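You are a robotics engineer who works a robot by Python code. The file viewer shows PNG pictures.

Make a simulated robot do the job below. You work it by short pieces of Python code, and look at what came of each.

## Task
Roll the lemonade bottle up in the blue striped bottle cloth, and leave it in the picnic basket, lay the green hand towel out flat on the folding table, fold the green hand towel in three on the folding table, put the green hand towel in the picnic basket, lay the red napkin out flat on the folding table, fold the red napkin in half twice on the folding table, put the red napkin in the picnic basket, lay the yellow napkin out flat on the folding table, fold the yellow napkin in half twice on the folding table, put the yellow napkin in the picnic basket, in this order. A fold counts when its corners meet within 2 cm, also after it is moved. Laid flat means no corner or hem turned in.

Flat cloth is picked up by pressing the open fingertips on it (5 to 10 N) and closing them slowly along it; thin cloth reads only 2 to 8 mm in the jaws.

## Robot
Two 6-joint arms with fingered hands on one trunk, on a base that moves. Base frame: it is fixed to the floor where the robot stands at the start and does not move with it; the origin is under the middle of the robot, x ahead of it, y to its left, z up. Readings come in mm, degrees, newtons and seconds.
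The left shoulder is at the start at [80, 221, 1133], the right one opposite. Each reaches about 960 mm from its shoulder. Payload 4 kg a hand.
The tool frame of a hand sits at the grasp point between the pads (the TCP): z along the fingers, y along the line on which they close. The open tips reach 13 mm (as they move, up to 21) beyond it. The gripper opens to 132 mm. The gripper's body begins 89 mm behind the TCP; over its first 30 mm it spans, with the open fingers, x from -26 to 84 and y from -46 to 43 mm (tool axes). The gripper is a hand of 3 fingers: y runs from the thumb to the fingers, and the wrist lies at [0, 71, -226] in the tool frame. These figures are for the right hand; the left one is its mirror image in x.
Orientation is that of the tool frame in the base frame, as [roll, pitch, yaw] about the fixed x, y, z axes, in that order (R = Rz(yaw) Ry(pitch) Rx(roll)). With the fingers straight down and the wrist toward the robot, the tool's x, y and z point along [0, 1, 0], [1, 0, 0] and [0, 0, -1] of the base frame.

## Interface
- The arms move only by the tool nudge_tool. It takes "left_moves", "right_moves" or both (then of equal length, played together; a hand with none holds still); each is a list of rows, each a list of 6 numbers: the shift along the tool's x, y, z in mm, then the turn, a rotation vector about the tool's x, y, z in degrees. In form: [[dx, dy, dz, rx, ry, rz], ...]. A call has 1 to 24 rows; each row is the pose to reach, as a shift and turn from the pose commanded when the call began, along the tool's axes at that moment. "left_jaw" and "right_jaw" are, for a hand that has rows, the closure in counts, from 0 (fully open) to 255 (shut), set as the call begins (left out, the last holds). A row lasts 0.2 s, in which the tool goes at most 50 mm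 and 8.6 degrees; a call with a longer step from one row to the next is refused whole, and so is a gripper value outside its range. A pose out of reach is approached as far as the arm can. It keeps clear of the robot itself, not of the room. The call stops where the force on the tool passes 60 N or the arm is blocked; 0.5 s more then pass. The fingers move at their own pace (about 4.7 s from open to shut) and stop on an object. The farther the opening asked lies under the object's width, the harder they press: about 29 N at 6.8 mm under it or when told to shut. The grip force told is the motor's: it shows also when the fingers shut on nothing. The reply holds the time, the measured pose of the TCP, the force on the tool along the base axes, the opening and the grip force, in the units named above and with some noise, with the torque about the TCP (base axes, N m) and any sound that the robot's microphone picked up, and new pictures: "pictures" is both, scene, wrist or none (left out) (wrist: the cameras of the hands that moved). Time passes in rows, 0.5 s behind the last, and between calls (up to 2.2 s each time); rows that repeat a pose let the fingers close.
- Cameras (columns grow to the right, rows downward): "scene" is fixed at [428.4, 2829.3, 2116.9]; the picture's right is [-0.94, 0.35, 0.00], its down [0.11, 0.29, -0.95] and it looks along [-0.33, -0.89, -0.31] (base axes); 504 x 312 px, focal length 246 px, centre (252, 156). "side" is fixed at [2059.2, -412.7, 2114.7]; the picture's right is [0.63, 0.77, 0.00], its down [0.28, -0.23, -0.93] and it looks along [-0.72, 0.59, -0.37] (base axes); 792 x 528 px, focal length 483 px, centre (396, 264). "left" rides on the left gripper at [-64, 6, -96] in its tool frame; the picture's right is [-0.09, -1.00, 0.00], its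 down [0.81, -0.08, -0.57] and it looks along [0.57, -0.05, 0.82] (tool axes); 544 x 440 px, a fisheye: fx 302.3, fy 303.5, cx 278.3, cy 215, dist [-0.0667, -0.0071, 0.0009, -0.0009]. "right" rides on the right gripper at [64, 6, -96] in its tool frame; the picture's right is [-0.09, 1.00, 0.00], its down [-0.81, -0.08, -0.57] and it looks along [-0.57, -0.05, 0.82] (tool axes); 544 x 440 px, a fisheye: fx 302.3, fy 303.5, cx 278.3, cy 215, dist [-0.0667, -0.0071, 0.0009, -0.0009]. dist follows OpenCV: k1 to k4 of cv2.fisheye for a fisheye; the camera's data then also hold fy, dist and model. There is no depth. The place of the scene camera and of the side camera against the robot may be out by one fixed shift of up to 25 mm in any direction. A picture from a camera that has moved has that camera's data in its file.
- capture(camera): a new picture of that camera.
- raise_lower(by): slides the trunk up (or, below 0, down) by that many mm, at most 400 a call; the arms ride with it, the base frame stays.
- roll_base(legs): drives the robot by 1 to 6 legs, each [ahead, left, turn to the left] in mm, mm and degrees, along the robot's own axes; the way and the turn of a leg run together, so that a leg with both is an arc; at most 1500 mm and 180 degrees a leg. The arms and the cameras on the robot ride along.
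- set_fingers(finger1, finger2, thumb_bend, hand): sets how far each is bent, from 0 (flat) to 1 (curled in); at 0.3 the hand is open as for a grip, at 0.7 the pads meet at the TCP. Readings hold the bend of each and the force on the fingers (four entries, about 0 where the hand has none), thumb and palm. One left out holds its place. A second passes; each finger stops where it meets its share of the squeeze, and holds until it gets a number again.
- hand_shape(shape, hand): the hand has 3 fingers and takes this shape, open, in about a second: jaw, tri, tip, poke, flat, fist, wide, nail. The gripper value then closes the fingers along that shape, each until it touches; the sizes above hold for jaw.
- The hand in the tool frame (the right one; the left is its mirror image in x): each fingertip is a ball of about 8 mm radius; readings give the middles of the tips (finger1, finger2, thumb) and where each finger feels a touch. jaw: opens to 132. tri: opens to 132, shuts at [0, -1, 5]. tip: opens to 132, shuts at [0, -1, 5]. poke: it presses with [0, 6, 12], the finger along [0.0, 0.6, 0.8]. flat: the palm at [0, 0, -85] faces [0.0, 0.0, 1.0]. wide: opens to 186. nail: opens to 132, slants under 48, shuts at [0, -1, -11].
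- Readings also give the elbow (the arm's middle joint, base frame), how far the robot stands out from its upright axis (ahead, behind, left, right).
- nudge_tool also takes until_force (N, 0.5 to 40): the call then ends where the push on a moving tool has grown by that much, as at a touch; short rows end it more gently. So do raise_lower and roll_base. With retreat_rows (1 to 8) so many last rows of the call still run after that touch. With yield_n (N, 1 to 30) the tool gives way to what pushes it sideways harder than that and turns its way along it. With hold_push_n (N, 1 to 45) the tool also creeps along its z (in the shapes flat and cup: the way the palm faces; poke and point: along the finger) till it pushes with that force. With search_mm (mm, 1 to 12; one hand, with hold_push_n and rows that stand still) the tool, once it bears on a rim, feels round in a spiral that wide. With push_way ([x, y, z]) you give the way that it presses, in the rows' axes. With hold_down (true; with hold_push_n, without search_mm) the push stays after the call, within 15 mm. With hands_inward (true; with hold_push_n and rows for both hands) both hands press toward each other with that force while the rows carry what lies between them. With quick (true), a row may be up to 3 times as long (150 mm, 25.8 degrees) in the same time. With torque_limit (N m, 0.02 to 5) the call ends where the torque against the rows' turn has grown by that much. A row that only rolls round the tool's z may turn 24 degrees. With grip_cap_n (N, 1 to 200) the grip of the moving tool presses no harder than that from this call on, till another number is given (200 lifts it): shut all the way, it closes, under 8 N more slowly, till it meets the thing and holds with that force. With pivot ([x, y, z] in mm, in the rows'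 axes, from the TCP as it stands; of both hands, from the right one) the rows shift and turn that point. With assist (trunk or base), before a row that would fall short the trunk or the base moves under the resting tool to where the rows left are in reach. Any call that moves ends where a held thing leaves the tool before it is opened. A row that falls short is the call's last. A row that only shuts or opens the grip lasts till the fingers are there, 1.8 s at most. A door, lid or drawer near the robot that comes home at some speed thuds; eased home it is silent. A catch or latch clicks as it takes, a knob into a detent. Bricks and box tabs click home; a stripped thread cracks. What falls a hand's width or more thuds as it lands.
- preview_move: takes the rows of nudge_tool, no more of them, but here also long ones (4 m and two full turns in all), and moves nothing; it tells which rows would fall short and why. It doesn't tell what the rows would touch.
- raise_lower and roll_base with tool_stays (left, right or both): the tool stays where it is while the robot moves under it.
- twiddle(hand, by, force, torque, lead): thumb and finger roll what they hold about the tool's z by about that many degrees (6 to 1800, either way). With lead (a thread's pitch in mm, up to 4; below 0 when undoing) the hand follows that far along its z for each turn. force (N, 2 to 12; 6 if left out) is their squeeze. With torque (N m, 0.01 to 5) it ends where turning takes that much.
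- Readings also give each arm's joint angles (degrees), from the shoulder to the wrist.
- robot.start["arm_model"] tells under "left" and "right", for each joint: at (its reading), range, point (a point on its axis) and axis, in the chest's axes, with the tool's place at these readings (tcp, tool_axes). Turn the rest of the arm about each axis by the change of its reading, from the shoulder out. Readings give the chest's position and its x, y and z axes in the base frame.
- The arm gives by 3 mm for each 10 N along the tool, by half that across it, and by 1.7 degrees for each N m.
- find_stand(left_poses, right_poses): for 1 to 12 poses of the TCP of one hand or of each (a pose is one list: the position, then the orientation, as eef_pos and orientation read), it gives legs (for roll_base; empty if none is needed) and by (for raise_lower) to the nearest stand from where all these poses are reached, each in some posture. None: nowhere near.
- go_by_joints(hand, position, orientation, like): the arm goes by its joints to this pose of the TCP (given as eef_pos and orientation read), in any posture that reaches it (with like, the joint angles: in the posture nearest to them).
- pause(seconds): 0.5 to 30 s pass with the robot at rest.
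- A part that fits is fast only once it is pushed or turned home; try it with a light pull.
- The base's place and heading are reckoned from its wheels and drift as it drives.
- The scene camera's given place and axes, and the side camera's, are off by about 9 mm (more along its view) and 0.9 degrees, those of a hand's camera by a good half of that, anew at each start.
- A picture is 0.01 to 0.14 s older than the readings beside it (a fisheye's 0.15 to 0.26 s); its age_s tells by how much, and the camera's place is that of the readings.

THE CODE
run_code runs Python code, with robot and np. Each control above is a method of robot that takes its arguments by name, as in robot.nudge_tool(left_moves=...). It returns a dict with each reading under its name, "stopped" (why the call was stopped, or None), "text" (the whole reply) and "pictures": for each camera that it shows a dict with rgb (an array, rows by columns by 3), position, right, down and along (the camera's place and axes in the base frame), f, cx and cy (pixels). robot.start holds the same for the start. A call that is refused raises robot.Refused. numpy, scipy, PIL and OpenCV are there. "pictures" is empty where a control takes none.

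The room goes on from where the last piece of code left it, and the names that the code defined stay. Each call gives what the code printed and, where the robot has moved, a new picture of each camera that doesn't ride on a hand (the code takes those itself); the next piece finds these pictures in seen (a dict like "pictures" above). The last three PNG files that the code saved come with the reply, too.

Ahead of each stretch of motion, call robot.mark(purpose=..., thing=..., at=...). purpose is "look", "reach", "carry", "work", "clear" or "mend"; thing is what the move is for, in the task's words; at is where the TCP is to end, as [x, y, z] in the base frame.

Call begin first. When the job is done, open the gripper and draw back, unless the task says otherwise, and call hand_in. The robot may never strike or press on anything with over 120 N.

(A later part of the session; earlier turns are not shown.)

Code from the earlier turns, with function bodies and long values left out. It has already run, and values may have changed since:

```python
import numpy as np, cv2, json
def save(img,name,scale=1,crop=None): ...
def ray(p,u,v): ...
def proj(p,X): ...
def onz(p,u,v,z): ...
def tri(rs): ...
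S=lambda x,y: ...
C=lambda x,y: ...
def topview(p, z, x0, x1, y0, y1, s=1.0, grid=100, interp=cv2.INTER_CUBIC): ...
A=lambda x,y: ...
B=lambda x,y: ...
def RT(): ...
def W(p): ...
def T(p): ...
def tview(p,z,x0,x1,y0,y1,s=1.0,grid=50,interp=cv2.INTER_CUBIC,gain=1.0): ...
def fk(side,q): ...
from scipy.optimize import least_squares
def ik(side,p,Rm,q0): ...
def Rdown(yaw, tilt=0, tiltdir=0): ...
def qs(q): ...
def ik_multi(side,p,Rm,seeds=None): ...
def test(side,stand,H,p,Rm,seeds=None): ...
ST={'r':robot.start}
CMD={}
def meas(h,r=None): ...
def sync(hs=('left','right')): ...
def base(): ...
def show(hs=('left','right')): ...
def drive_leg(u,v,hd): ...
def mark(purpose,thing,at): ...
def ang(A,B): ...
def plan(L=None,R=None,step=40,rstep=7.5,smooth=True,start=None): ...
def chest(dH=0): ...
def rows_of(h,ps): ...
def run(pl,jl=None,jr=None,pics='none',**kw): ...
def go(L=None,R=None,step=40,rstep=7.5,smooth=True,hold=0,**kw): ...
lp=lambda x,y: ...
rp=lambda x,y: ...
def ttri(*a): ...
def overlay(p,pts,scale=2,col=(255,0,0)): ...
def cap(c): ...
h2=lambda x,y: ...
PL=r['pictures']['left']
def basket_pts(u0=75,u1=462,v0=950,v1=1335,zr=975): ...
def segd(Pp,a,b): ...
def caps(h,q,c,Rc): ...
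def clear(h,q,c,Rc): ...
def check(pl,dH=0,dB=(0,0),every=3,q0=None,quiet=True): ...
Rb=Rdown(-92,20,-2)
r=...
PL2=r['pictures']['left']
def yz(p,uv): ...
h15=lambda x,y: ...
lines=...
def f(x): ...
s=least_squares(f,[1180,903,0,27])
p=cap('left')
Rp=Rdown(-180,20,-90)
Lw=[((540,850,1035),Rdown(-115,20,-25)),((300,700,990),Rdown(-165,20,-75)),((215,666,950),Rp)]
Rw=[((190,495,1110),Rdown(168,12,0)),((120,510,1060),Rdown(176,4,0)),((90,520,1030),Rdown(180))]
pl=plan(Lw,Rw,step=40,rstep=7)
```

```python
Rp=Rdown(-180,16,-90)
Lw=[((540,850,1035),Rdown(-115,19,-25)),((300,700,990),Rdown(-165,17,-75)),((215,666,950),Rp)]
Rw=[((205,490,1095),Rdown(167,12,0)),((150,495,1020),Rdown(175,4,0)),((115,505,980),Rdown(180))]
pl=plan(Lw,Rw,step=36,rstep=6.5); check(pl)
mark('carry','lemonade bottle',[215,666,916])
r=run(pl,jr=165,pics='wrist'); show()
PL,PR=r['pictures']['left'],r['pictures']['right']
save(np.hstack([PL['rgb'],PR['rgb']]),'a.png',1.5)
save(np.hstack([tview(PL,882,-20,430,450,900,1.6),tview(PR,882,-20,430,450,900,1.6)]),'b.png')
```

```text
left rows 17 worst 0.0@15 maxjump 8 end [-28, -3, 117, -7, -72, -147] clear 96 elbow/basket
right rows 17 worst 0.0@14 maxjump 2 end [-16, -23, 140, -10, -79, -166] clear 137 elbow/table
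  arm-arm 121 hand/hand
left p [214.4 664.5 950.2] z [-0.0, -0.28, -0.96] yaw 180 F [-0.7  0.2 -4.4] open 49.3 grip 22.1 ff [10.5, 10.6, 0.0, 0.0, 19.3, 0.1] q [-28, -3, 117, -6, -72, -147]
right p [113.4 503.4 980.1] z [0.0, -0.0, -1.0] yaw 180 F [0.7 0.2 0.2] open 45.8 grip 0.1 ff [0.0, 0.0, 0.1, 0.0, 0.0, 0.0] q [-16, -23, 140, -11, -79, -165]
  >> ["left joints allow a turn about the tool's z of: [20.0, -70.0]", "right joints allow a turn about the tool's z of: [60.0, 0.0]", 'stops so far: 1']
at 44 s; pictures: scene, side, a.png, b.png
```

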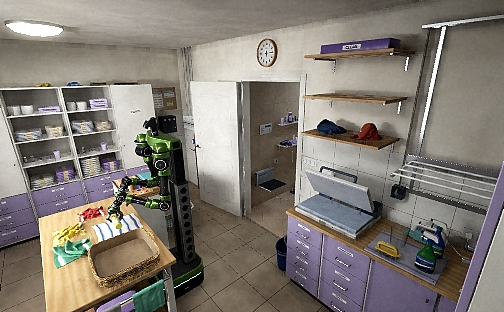

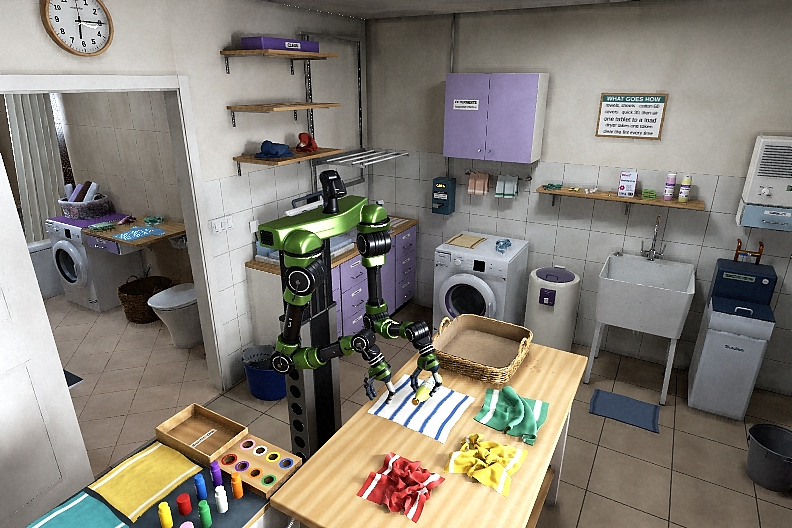

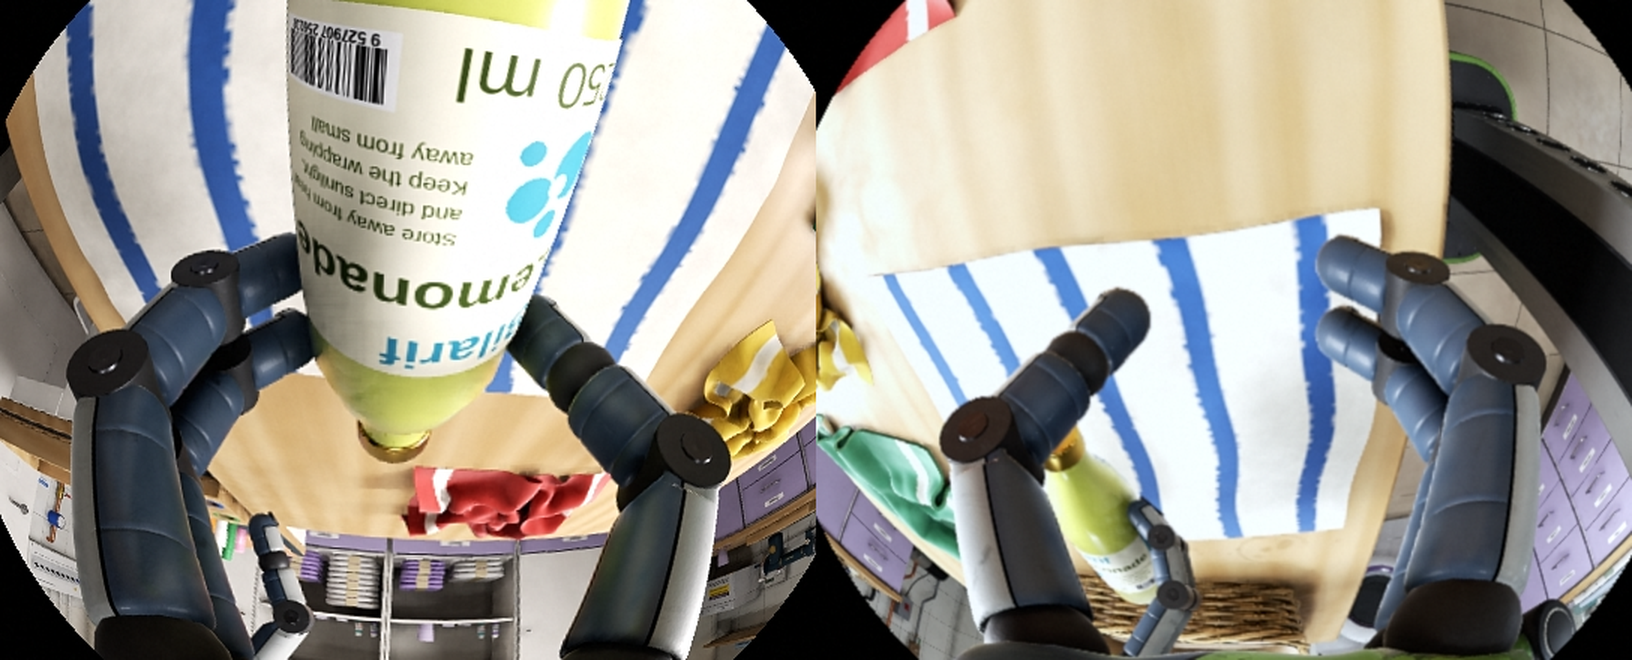

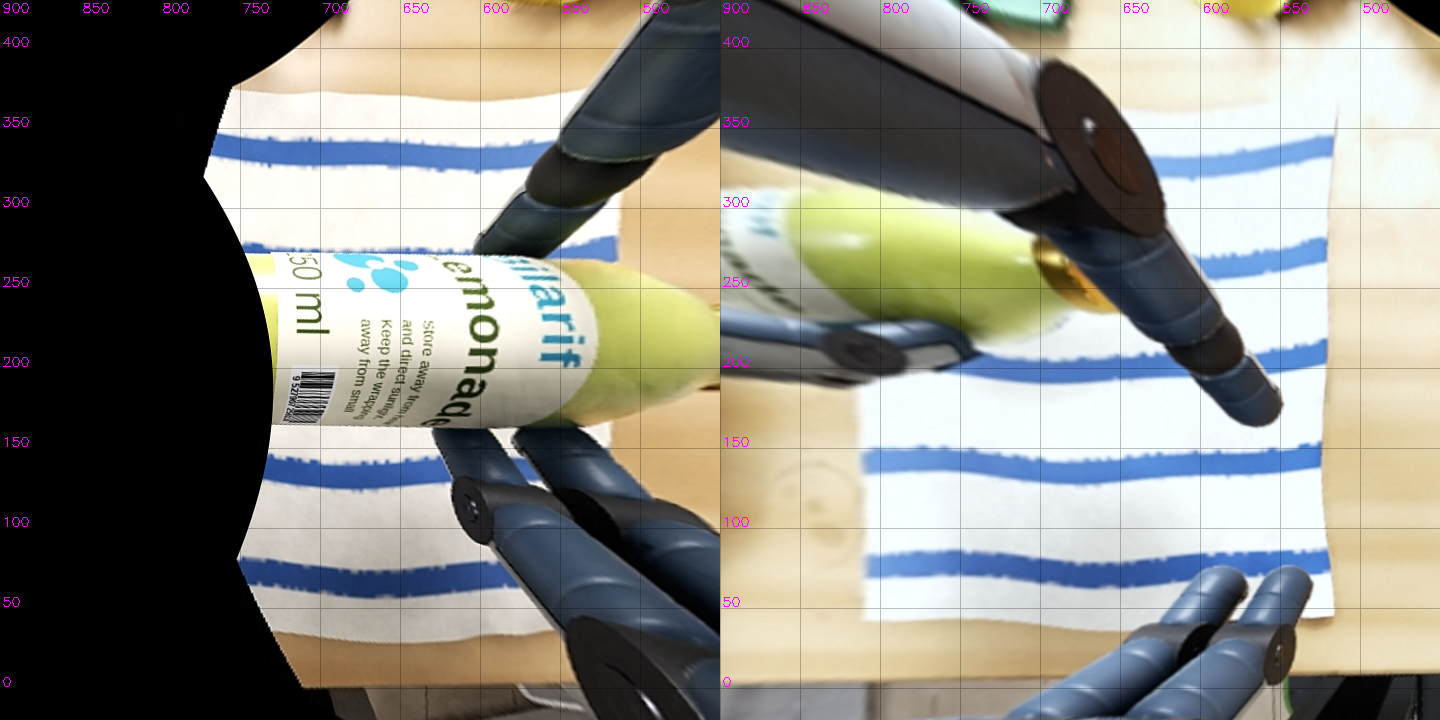

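```python
mark('carry','lemonade bottle',[208,667,913])
r=go([((208,667,926),Rp)],step=14); 
r=go([((208,667,906),Rp)],step=2.5,until_force=3.5,pics='wrist'); show(['left'])
r2=robot.pause(seconds=0.5); ST['r']=r2; show(['left'])
save(np.hstack([cap('left')['rgb'],cap('right')['rgb']]),'a.png',1.5)
```

```text
STOPPED stopped in row 7 (left hand): the force on the tool changed by as much as was asked; the commanded pose now lies on the row's line, as far along as the tool got
left p [207.6 666.5 914.2] z [-0.0, -0.28, -0.96] yaw 180 F [-1.1  0.3 -2.5] open 49.3 grip 22.1 ff [11.4, 11.0, 0.0, 0.0, 19.9, 0.0] q [-28, -6, 113, -7, -66, -146]
  >> ["left joints allow a turn about the tool's z of: [20.0, -80.0]", 'stops so far: 1', "stopped in row 7 (left hand): the force on the tool changed by as much as was asked; the commanded pose now lies on the row's line, as far along as the tool got"]
left p [207.6 666.6 914.4] z [-0.0, -0.28, -0.96] yaw 180 F [-1.   0.1 -2.7] open 49.3 grip 22.3 ff [11.4, 10.8, 0.0, 0.1, 19.8, 0.1] q [-28, -6, 113, -7, -66, -146]
  >> ['stops so far: 1']
at 47 s; pictures: scene, side, a.png
```

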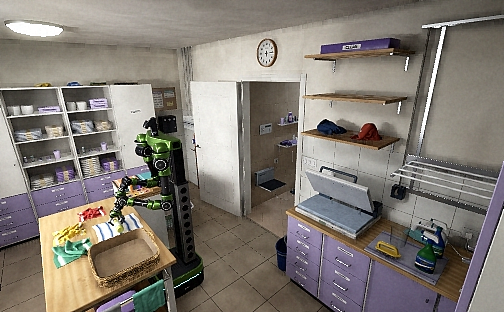

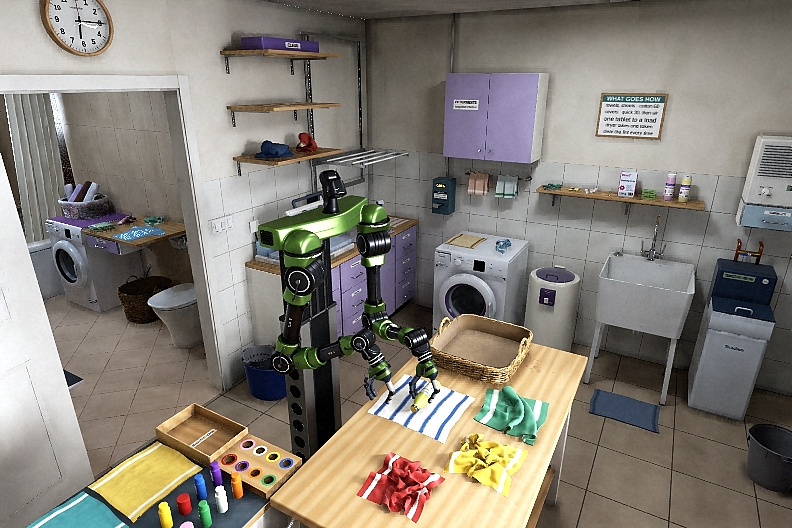

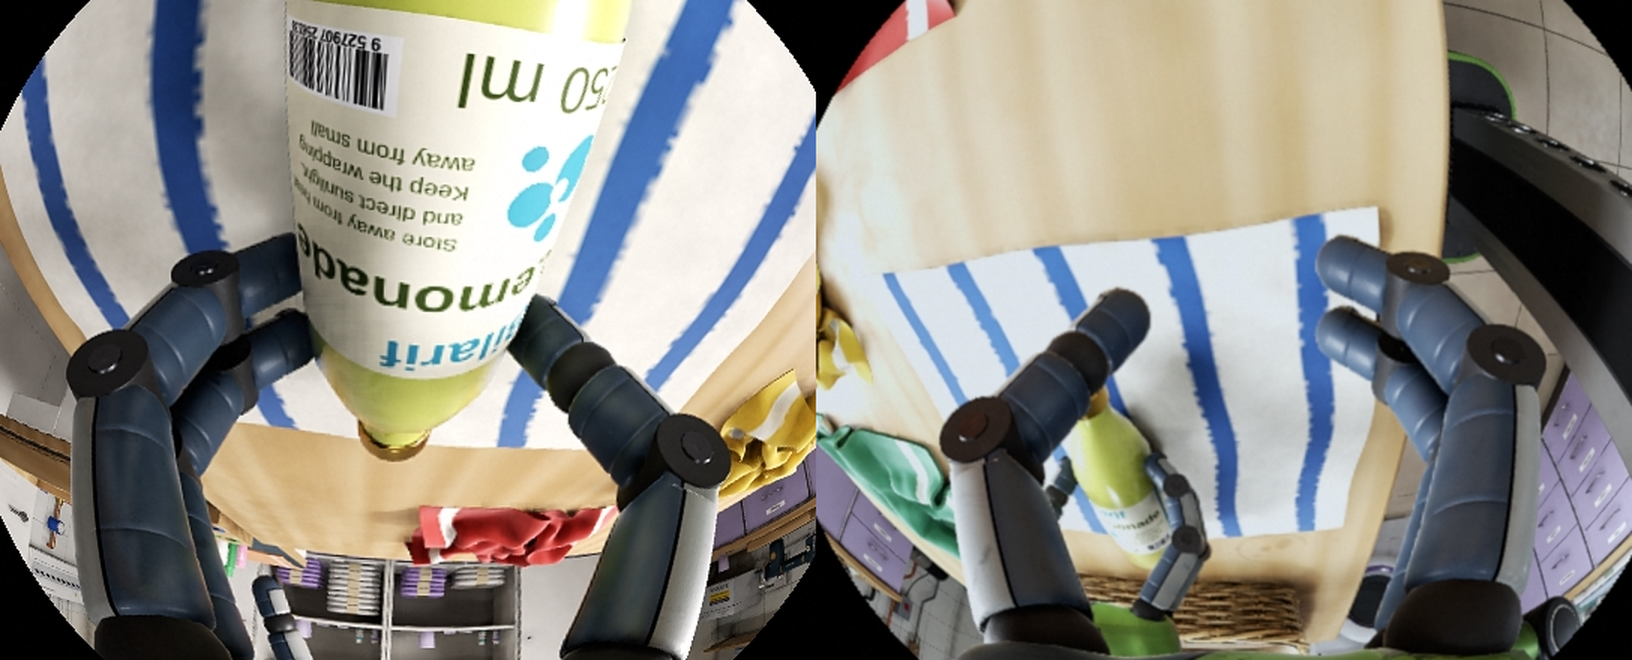

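```python
mark('clear','lemonade bottle',[200,680,965])
p0=CMD['left'][0]+[0,0,-1.0]
r=run({'left':[(p0,Rp)]*4},jl=105); show(['left'])
r=go([((207,676,958),Rp)],step=20)
mark('reach','blue striped bottle cloth',[75,755,895])
R180=Rdown(180)
Lw=[((150,715,965),Rdown(180,8,-90)),((76,755,925),R180)]
Rw=[((90,545,955),R180),((66,578,925),R180)]
pl=plan(Lw,Rw,step=24,rstep=5); check(pl)
r=run(pl,jl=165,pics='wrist'); show()
PL,PR=r['pictures']['left'],r['pictures']['right']
save(np.hstack([PL['rgb'],PR['rgb']]),'a.png',1.5)
save(np.hstack([tview(PL,884,-20,300,490,850,2.2),tview(PR,884,-20,300,490,850,2.2)]),'b.png')
print(r['left_fingertips'],r['right_fingertips'])
```

```text
left p [206.9 666.1 912.8] z [-0.0, -0.27, -0.96] yaw 180 F [-0.5  0.5 -0.1] open 75.5 grip 0.1 ff [0.0, 0.1, 0.0, 0.0, 0.0, 0.0] q [-28, -6, 113, -7, -66, -146]
  >> ["left joints allow a turn about the tool's z of: [20.0, -80.0]", 'stops so far: 1']
left rows 7 worst 0.0@4 maxjump 3 end [-38, -25, 132, -24, -75, -142] clear 117 hand/table
right rows 7 worst 0.0@0 maxjump 4 end [-40, -26, 133, -25, -75, -141] clear 117 hand/table
  arm-arm 57 fore/fore
left p [ 76.3 754.1 924.3] z [0.0, -0.0, -1.0] yaw 180 F [-0.5 -0.4 -0.3] open 46.0 grip 0.1 ff [0.1, 0.1, 0.0, 0.0, 0.1, 0.0] q [-38, -25, 132, -24, -75, -142]
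right p [ 65.3 576.3 925.3] z [0.0, -0.0, -1.0] yaw 180 F [-0.1 -0.5 -0.1] open 45.8 grip 0.1 ff [0.0, 0.0, 0.1, 0.0, 0.0, 0.1] q [-40, -27, 133, -26, -75, -140]
  >> ["left joints allow a turn about the tool's z of: [20.0, -60.0]", "right joints allow a turn about the tool's z of: [60.0, -20.0]", 'stops so far: 1']
[[-12.0, 31.2, 4.9], [12.3, 31.8, 5.0], [0.3, -32.1, 4.1]] [[11.4, 30.6, 5.6], [-11.7, 30.8, 4.5], [0.4, -32.3, 4.2]]
at 52 s; pictures: scene, side, a.png, b.png
```

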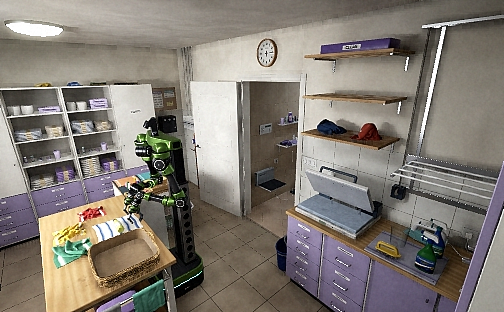

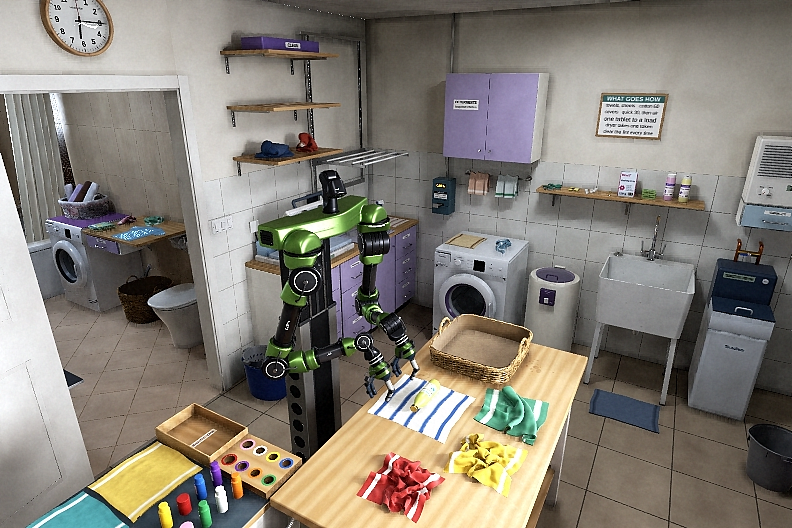

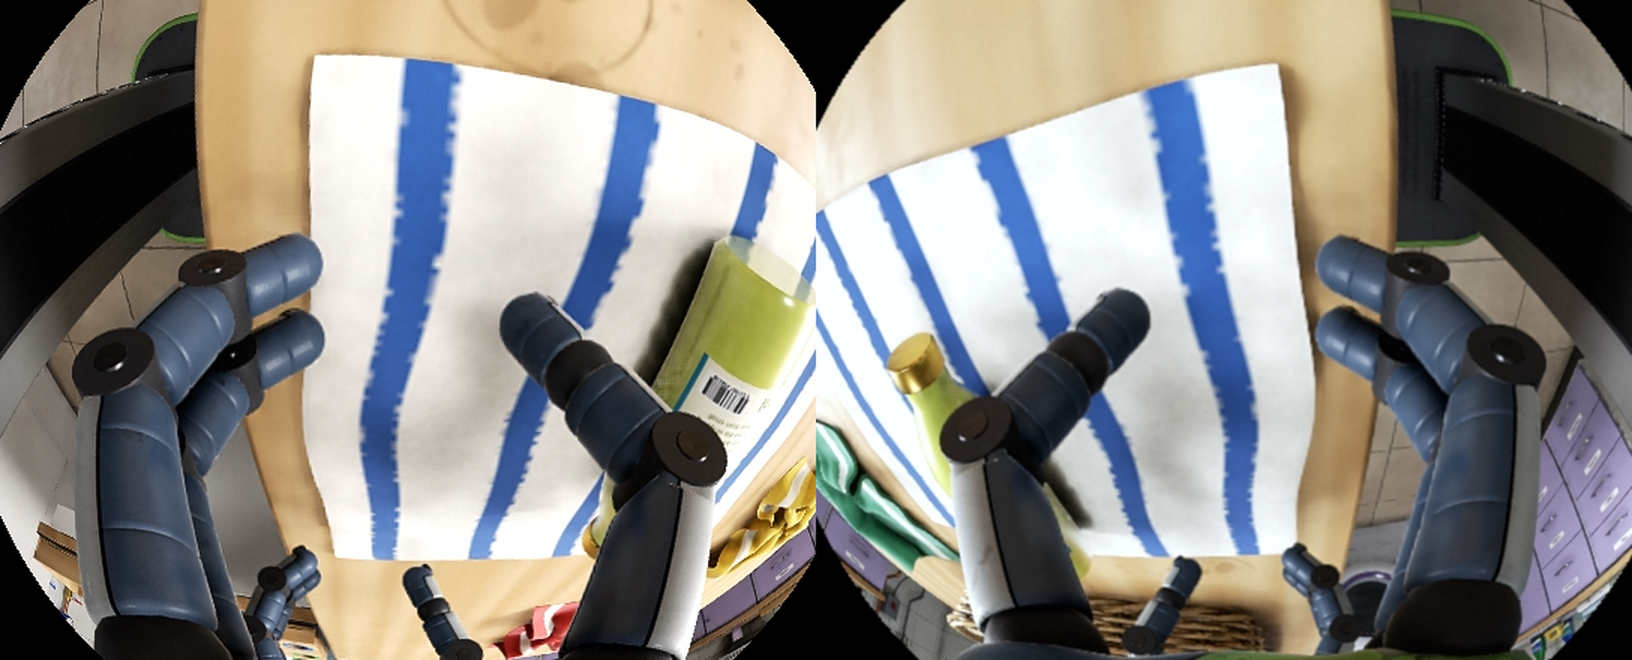

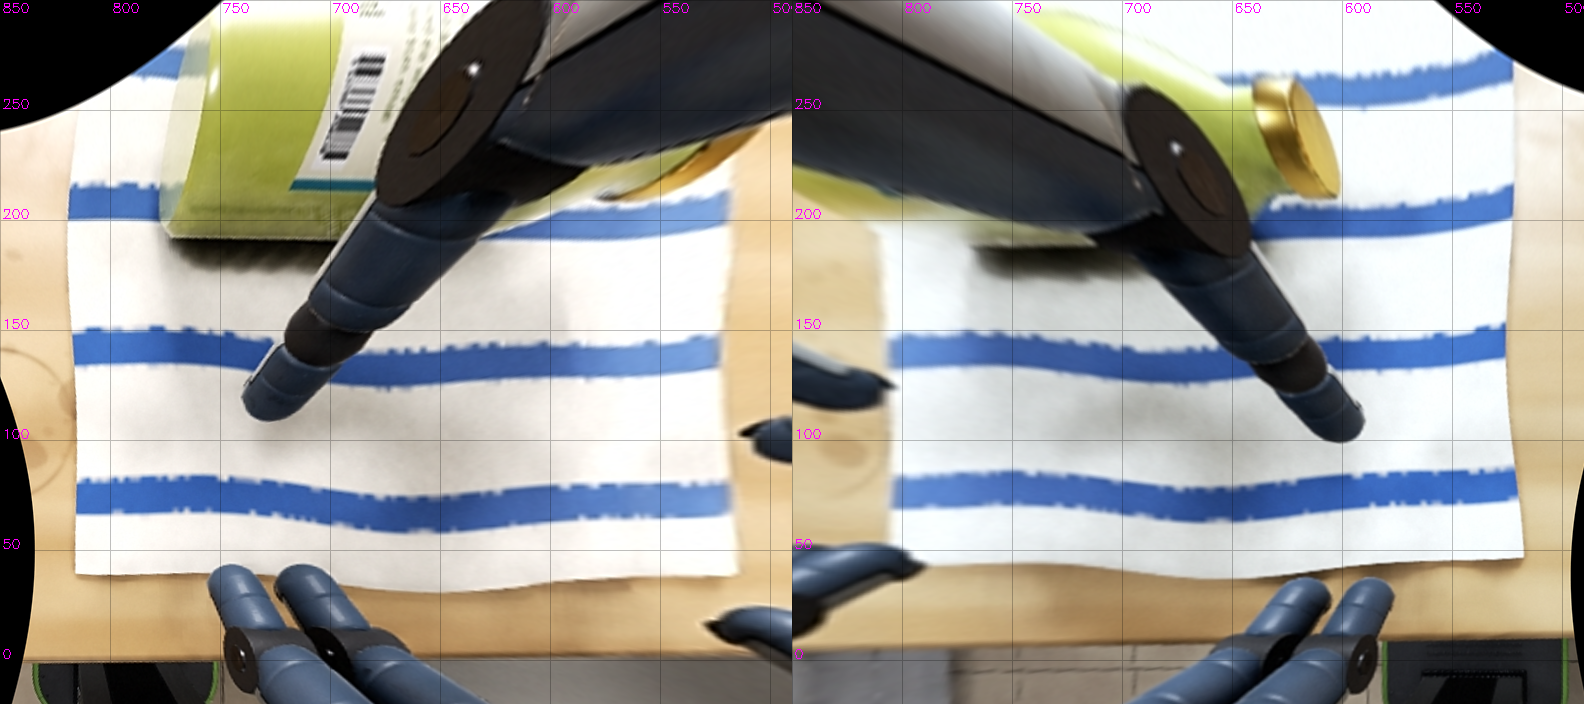

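```python
def tips(h,r=None):
    r=r or ST['r']; p,Rm=meas(h,r); return np.array([p+Rm@np.array(t) for t in r[h+'_fingertips']])
def tipov(p,r,scale=2.5,crop=None):
    im=cv2.resize(p['rgb'],None,fx=scale,fy=scale,interpolation=cv2.INTER_CUBIC)
    for h in('left','right'):
        for t in tips(h,r):
            uv=proj(p,W(t)); d=np.linalg.norm(W(t)-p['position'])
            cv2.circle(im,(int((uv[0]+.5)*scale),int((uv[1]+.5)*scale)),int(8/d*302*scale),(255,0,0),1)
    return im
SH=[(r,PL,PR)]
save(tipov(PL,r,3)[300:1320,250:1350],'a.png'); save(tipov(PR,r,3)[300:1320,300:1400],'b.png')
```

```text
at 52 s; pictures: a.png, b.png
```

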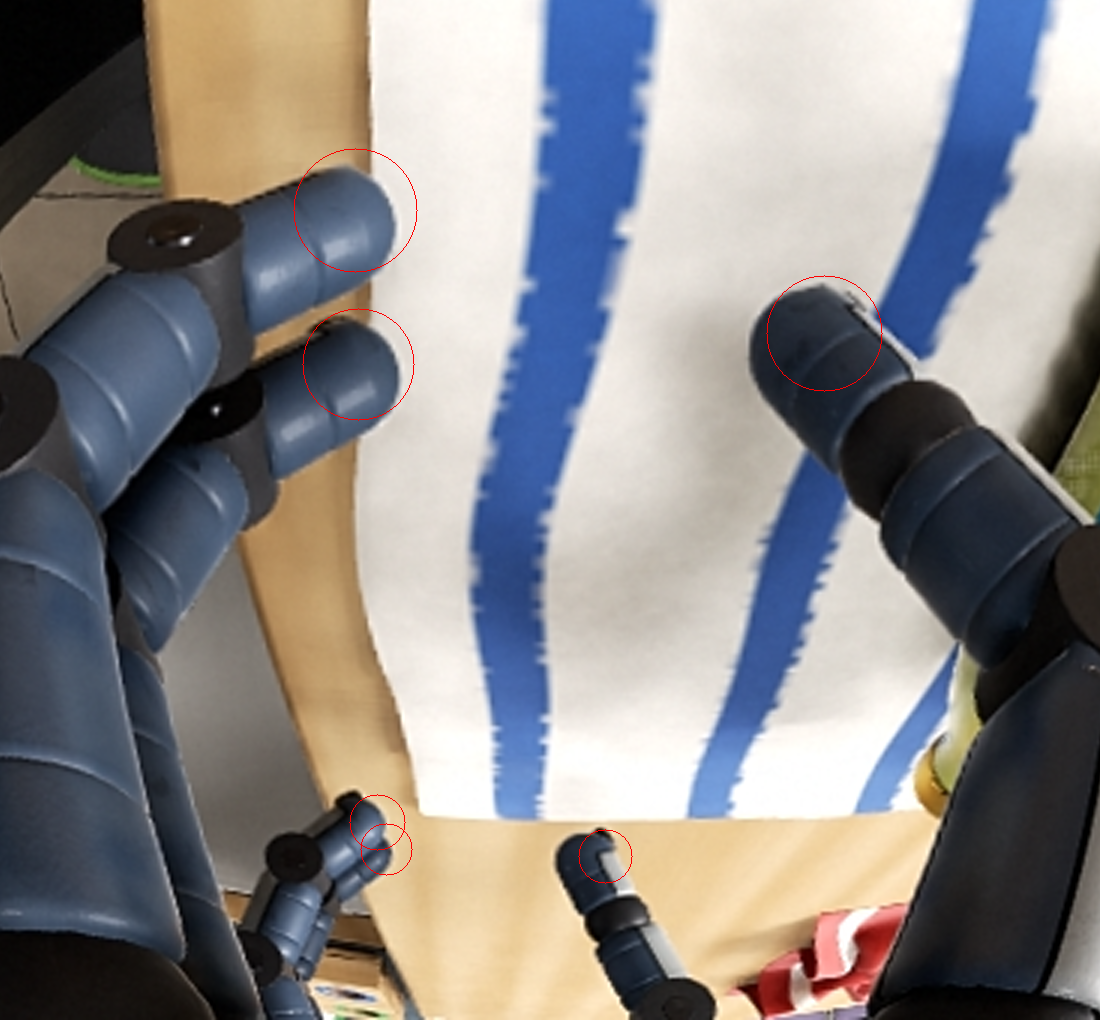

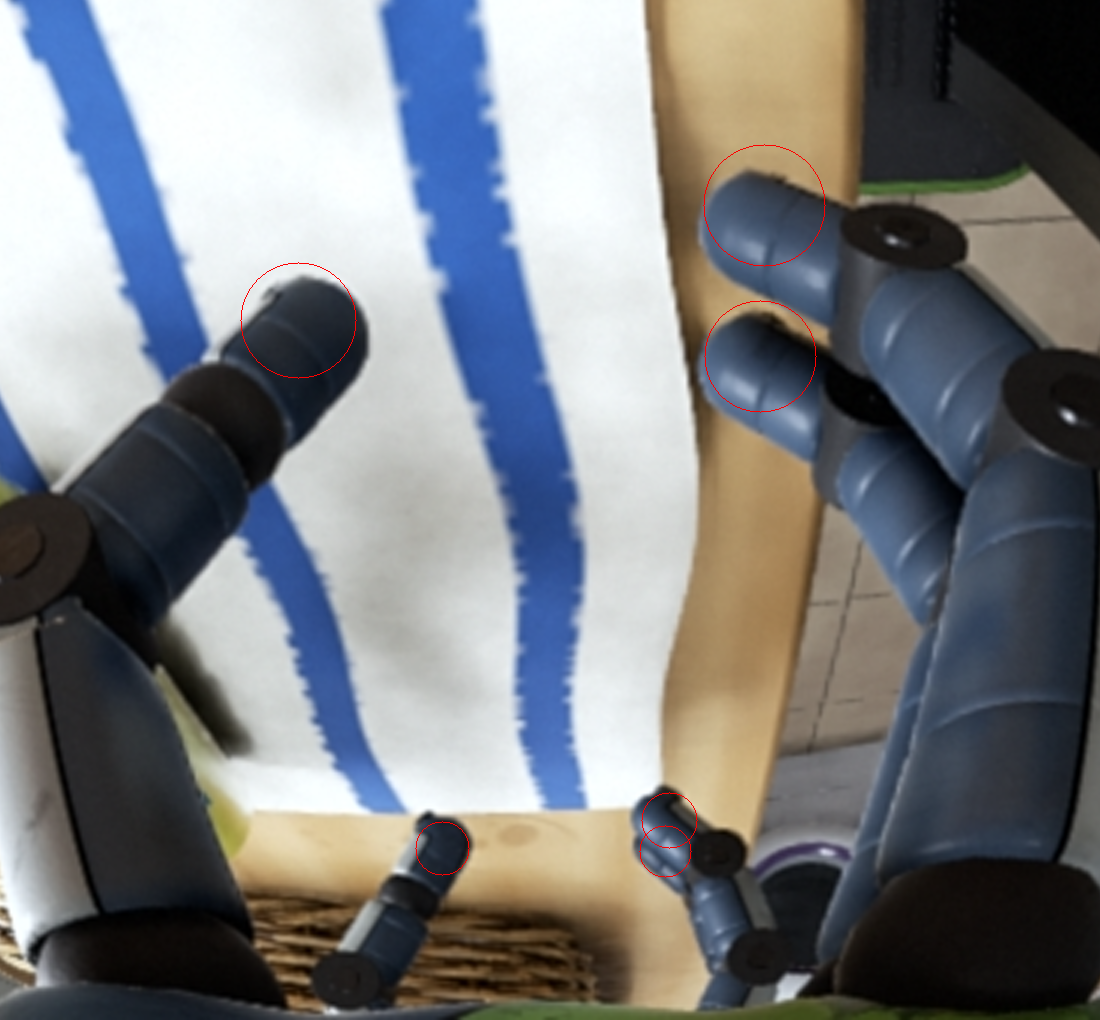

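```python
mark('reach','blue striped bottle cloth',[79,755,897])
go([((79,755,906),R180)],[((69,578,906),R180)],step=10)
r=go([((79,755,884),R180)],[((69,578,884),R180)],step=3,until_force=4,pics='wrist'); show()
PL,PR=r['pictures']['left'],r['pictures']['right']; SH.append((r,PL,PR))
save(np.hstack([PL['rgb'],PR['rgb']]),'a.png',1.5)
print(tips('left'),tips('right'))
```

```text
STOPPED stopped in row 6 (right hand): the force on the tool changed by as much as was asked; the commanded pose now lies on the row's line, as far along as the tool got
left p [ 79.3 754.2 895.4] z [0.0, -0.0, -1.0] yaw 180 F [ 0.4 -0.3  0.9] open 46.2 grip 0.1 ff [0.1, 0.0, 0.0, 0.0, 0.0, 0.0] q [-38, -25, 128, -25, -70, -140]
right p [ 69.  576.4 895.2] z [0.0, -0.0, -1.0] yaw 180 F [-0.4 -0.6  1.7] open 45.8 grip 0.0 ff [0.0, 0.1, 0.0, 0.1, 0.1, 0.1] q [-40, -27, 128, -26, -70, -138]
  >> ["left joints allow a turn about the tool's z of: [20.0, -60.0]", "right joints allow a turn about the tool's z of: [60.0, -20.0]", 'stops so far: 1', "stopped in row 6 (right hand): the force on the tool changed by as much as was asked; the commanded pose now lies on the row's line, as far along as the tool got"]
[[ 48.2 766.3 890.4]
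 [ 47.5 742.  890.4]
 [111.4 753.8 891.4]] [[ 38.4 565.  889.5]
 [ 38.2 588.1 890.6]
 [101.3 575.9 891.1]]
at 55 s; pictures: scene, side, a.png
```

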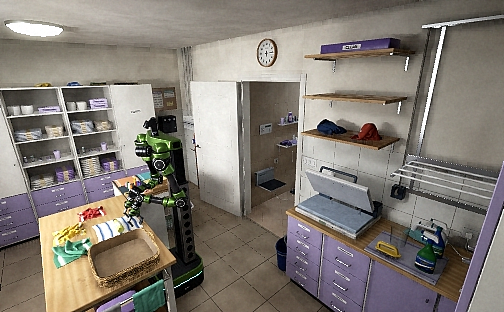

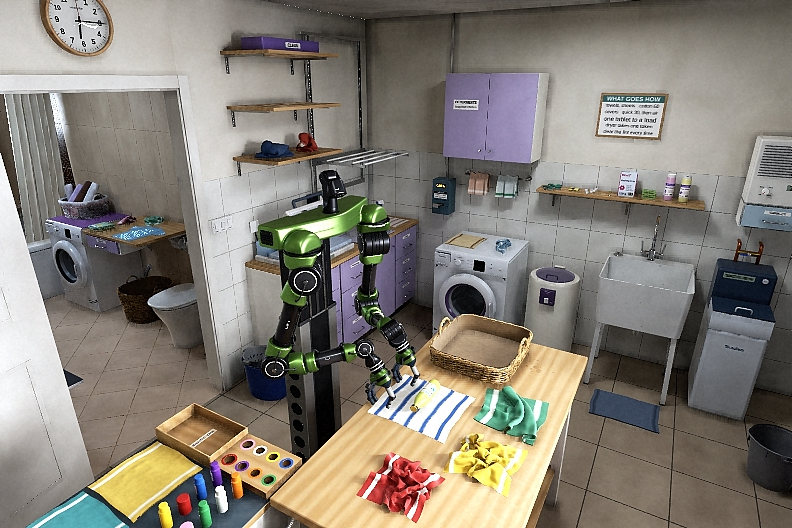

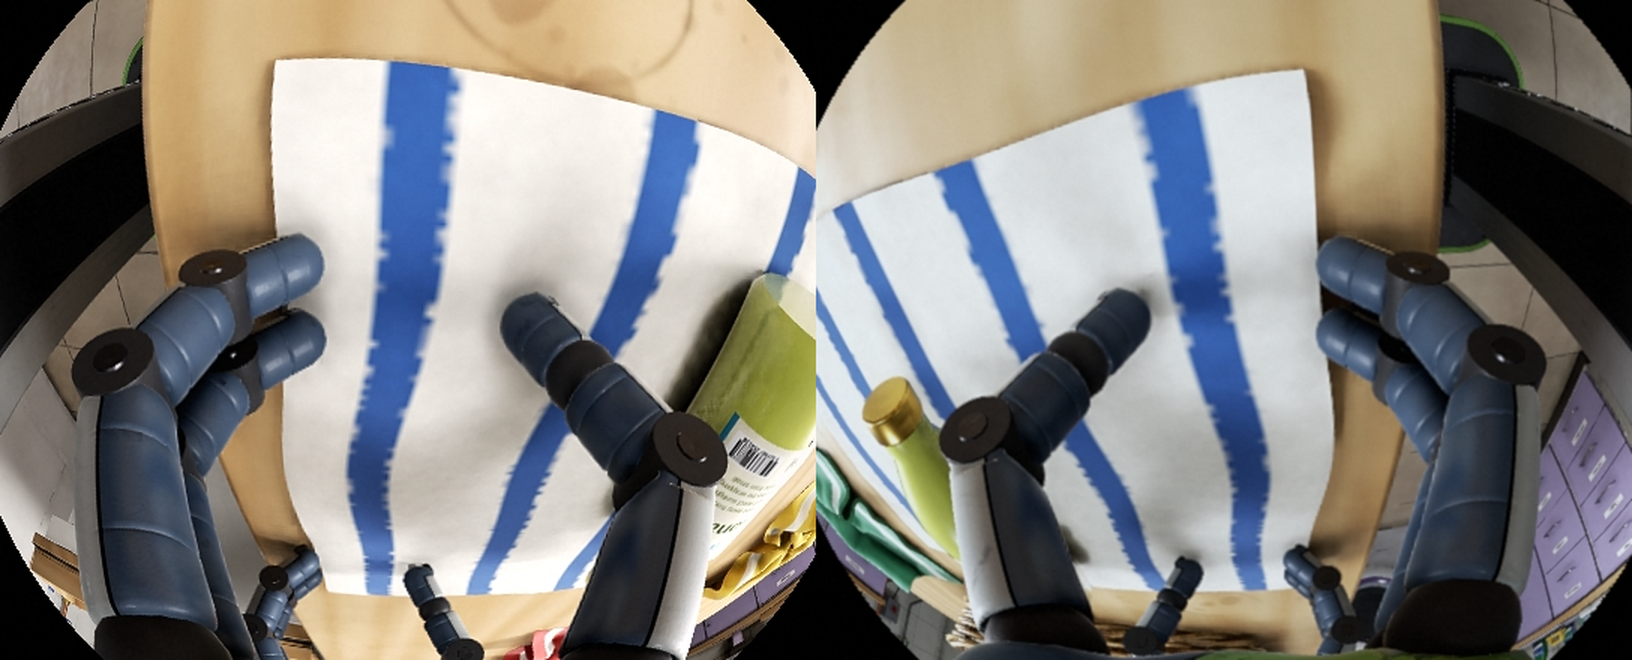

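```python
ZT=882.
mark('work','blue striped bottle cloth',[100,755,894])
CMD['left']=(CMD['left'][0],R180); CMD['right']=(CMD['right'][0],R180)
r=run({h:[CMD[h]]*4 for h in CMD},hold_push_n=7); show()
print(r['text'][-600:])
```

```text
left p [ 79.  754.1 894.7] z [0.0, -0.0, -1.0] yaw 180 F [0.4 0.4 6.1] open 46.8 grip 0.0 ff [0.0, 0.0, 0.0, 0.1, 0.0, 0.1] q [-38, -25, 127, -25, -70, -140]
right p [ 68.7 576.8 894.7] z [0.01, -0.0, -1.0] yaw 180 F [-0.  -2.1  8. ] open 47.2 grip 0.1 ff [1.7, 1.7, 0.0, 0.1, 0.0, 0.1] q [-40, -27, 128, -26, -70, -138]
  >> ["left joints allow a turn about the tool's z of: [20.0, -70.0]", "right joints allow a turn about the tool's z of: [60.0, -20.0]", 'stops so far: 1']
-11.7, 30.8, 4.5], [0.4, -32.3, 4.2]]
right_touch: [[11.2, 30.3, 14.0], [-11.9, 31.1, 14.5], -]
right_joint angles: [-39.6, -26.9, 0.0, 128.2, -26.2, -70.2, -138.2]
right_elbow: [539.0, 250.0, 1090.0]
left joints allow a turn about the tool's z of: [20.0, -70.0]
right joints allow a turn about the tool's z of: [60.0, -20.0]
trunk travel left (down, up): [-694.0, 146.0]
robot x, y, heading: [452.5, 546.5, 20.5]
stands out: [390.0, 290.0, 370.0, 380.0]
chest position: [453.2, 546.1, 1441.8]
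chest axes: [[0.9359, 0.3522, 0.0002], [-0.3522, 0.9359, 0.0001], [-0.0002, -0.0001, 1.0]]
stops so far: 1
at 56 s; pictures: scene, side
```

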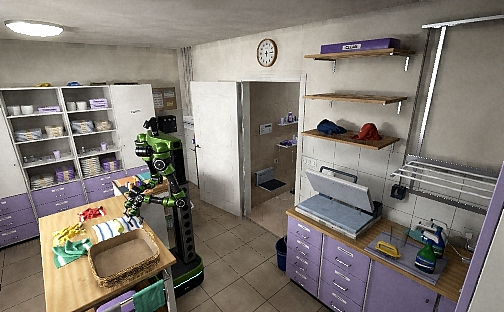

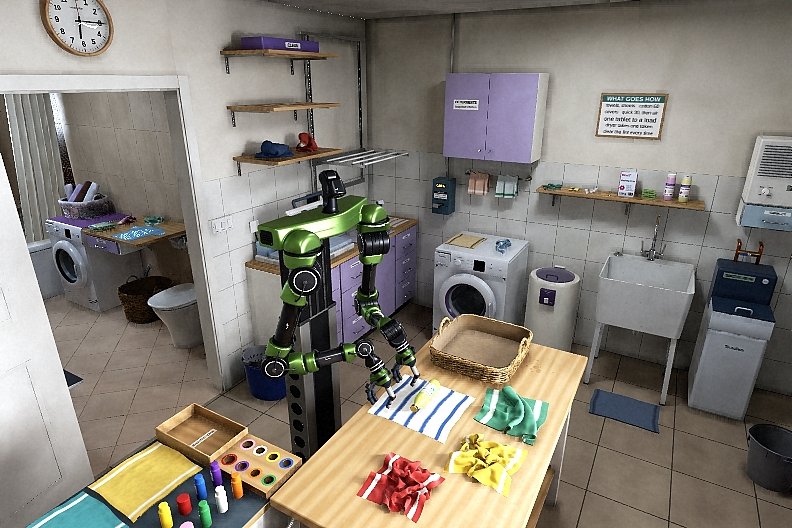

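```python
def slide(h,d,n,hold=0,delay=0):
    p,Rm=CMD[h]; d=np.array(d,float)
    return [(p,Rm)]*delay+[(p+d*(i+1)/n,Rm) for i in range(n)]+[(p+d,Rm)]*hold
r=run({h:slide(h,(21,0,0),8,4) for h in CMD},jl=255,jr=255,hold_push_n=7,pics='wrist'); show()
PL,PR=r['pictures']['left'],r['pictures']['right']
save(np.hstack([PL['rgb'],PR['rgb']]),'a.png',1.5)
print(r['left_fingertips'],r['right_fingertips'])
```

```text
left p [100.2 753.  894.6] z [0.01, -0.0, -1.0] yaw 180 F [-0.4 -4.2  3.5] open 0.0 grip 21.8 ff [0.0, 0.0, 0.0, 0.0, 0.1, 0.0] q [-35, -23, 126, -23, -70, -144]
right p [ 89.9 577.6 894.4] z [0.01, 0.0, -1.0] yaw -180 F [0.4 3.1 3.7] open 0.0 grip 29.1 ff [0.0, 0.1, 0.0, 0.0, 0.0, 0.0] q [-36, -24, 126, -24, -70, -142]
  >> ["left joints allow a turn about the tool's z of: [20.0, -70.0]", "right joints allow a turn about the tool's z of: [70.0, -20.0]", 'stops so far: 1']
[[-11.6, 6.0, 4.9], [11.7, 5.7, 5.5], [-0.1, -6.8, 4.2]] [[12.5, 3.1, 4.8], [-11.9, 3.2, 4.8], [-0.3, -7.6, 3.1]]
at 60 s; pictures: scene, side, a.png
```

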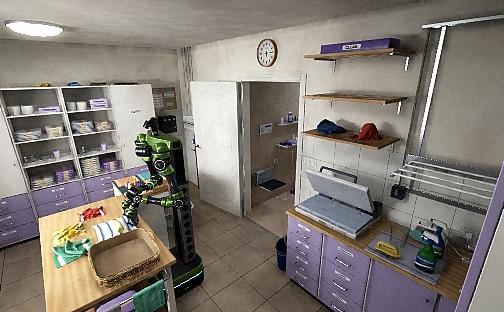

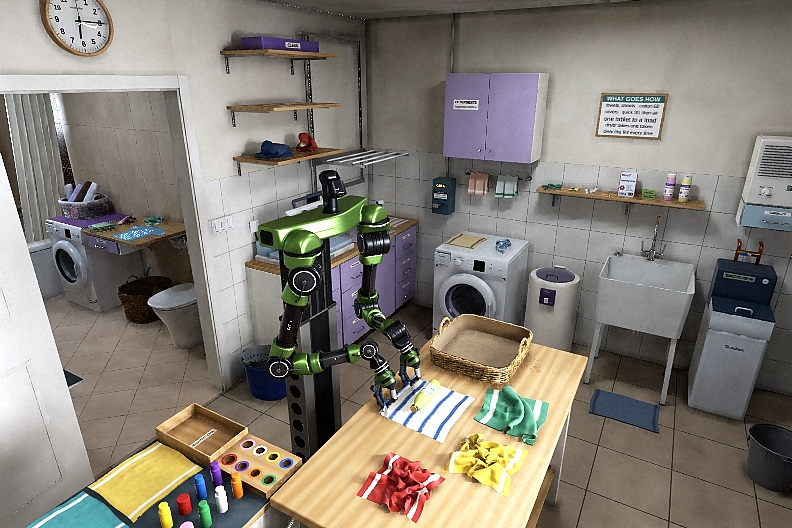

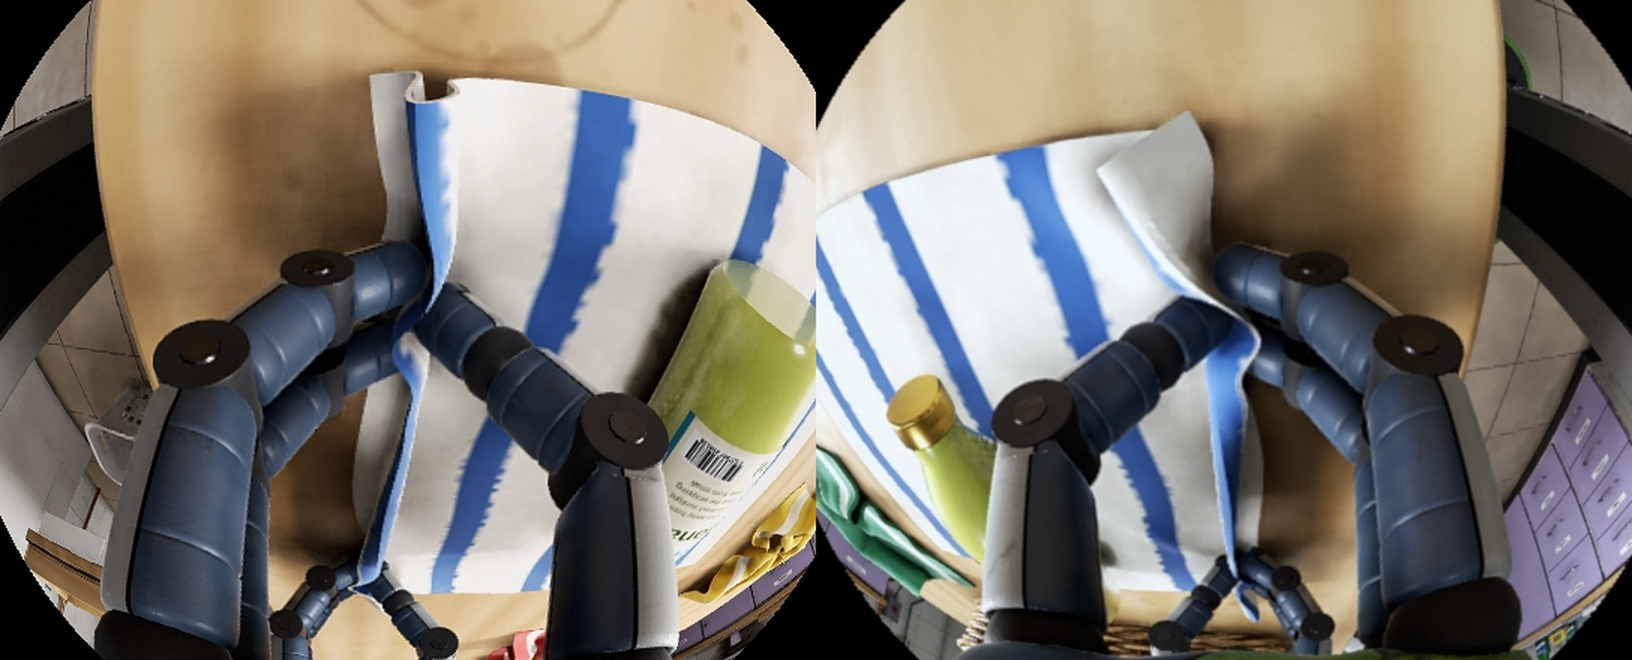

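```python
sync()
Rt=lambda t:Rdown(180,t,0)
arc=[(112,930,0),(142,962,-6),(180,976,-13),(213,969,-20),(238,951,-25)]
Lw=[((u,751,z),Rt(t)) for u,z,t in arc]
Rw=[((u+du,580,z),Rt(t)) for (u,z,t),du in zip(arc,(-9,-6,-2,2,5))]
pl=plan(Lw,Rw,step=14,rstep=4); check(pl)
mark('work','blue striped bottle cloth',[238,751,951])
r=run(pl,pics='wrist'); show()
PL,PR=r['pictures']['left'],r['pictures']['right']
save(np.hstack([PL['rgb'],PR['rgb']]),'a.png',1.5)
def sideview(name='s.png',box=(350,330,530,470),sc=6): save(cap('side')['rgb'],name,sc,box)
sideview()
```

```text
left rows 15 worst 0.0@3 maxjump 4 end [-17, 14, 99, -5, -99, -164] clear 93 hand/table
right rows 15 worst 0.0@3 maxjump 5 end [-17, 14, 99, -4, -98, -164] clear 93 hand/table
  arm-arm 51 fore/fore
left p [238.3 752.3 949. ] z [-0.42, 0.0, -0.91] yaw -180 F [-1.9 -2.4 -0.1] open 0.0 grip 21.7 ff [0.1, 0.0, 0.0, 0.0, 0.0, 0.1] q [-18, 13, 100, -5, -99, -164]
right p [242.8 579.1 948.4] z [-0.42, -0.0, -0.91] yaw -180 F [-0.9  4.   0.9] open 0.0 grip 29.2 ff [0.0, 0.1, 0.1, 0.0, 0.0, 0.0] q [-17, 14, 99, -4, -98, -164]
  >> ["left joints allow a turn about the tool's z of: [10.0, -50.0]", "right joints allow a turn about the tool's z of: [50.0, -10.0]", 'stops so far: 1']
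at 64 s; pictures: scene, side, a.png, s.png
```

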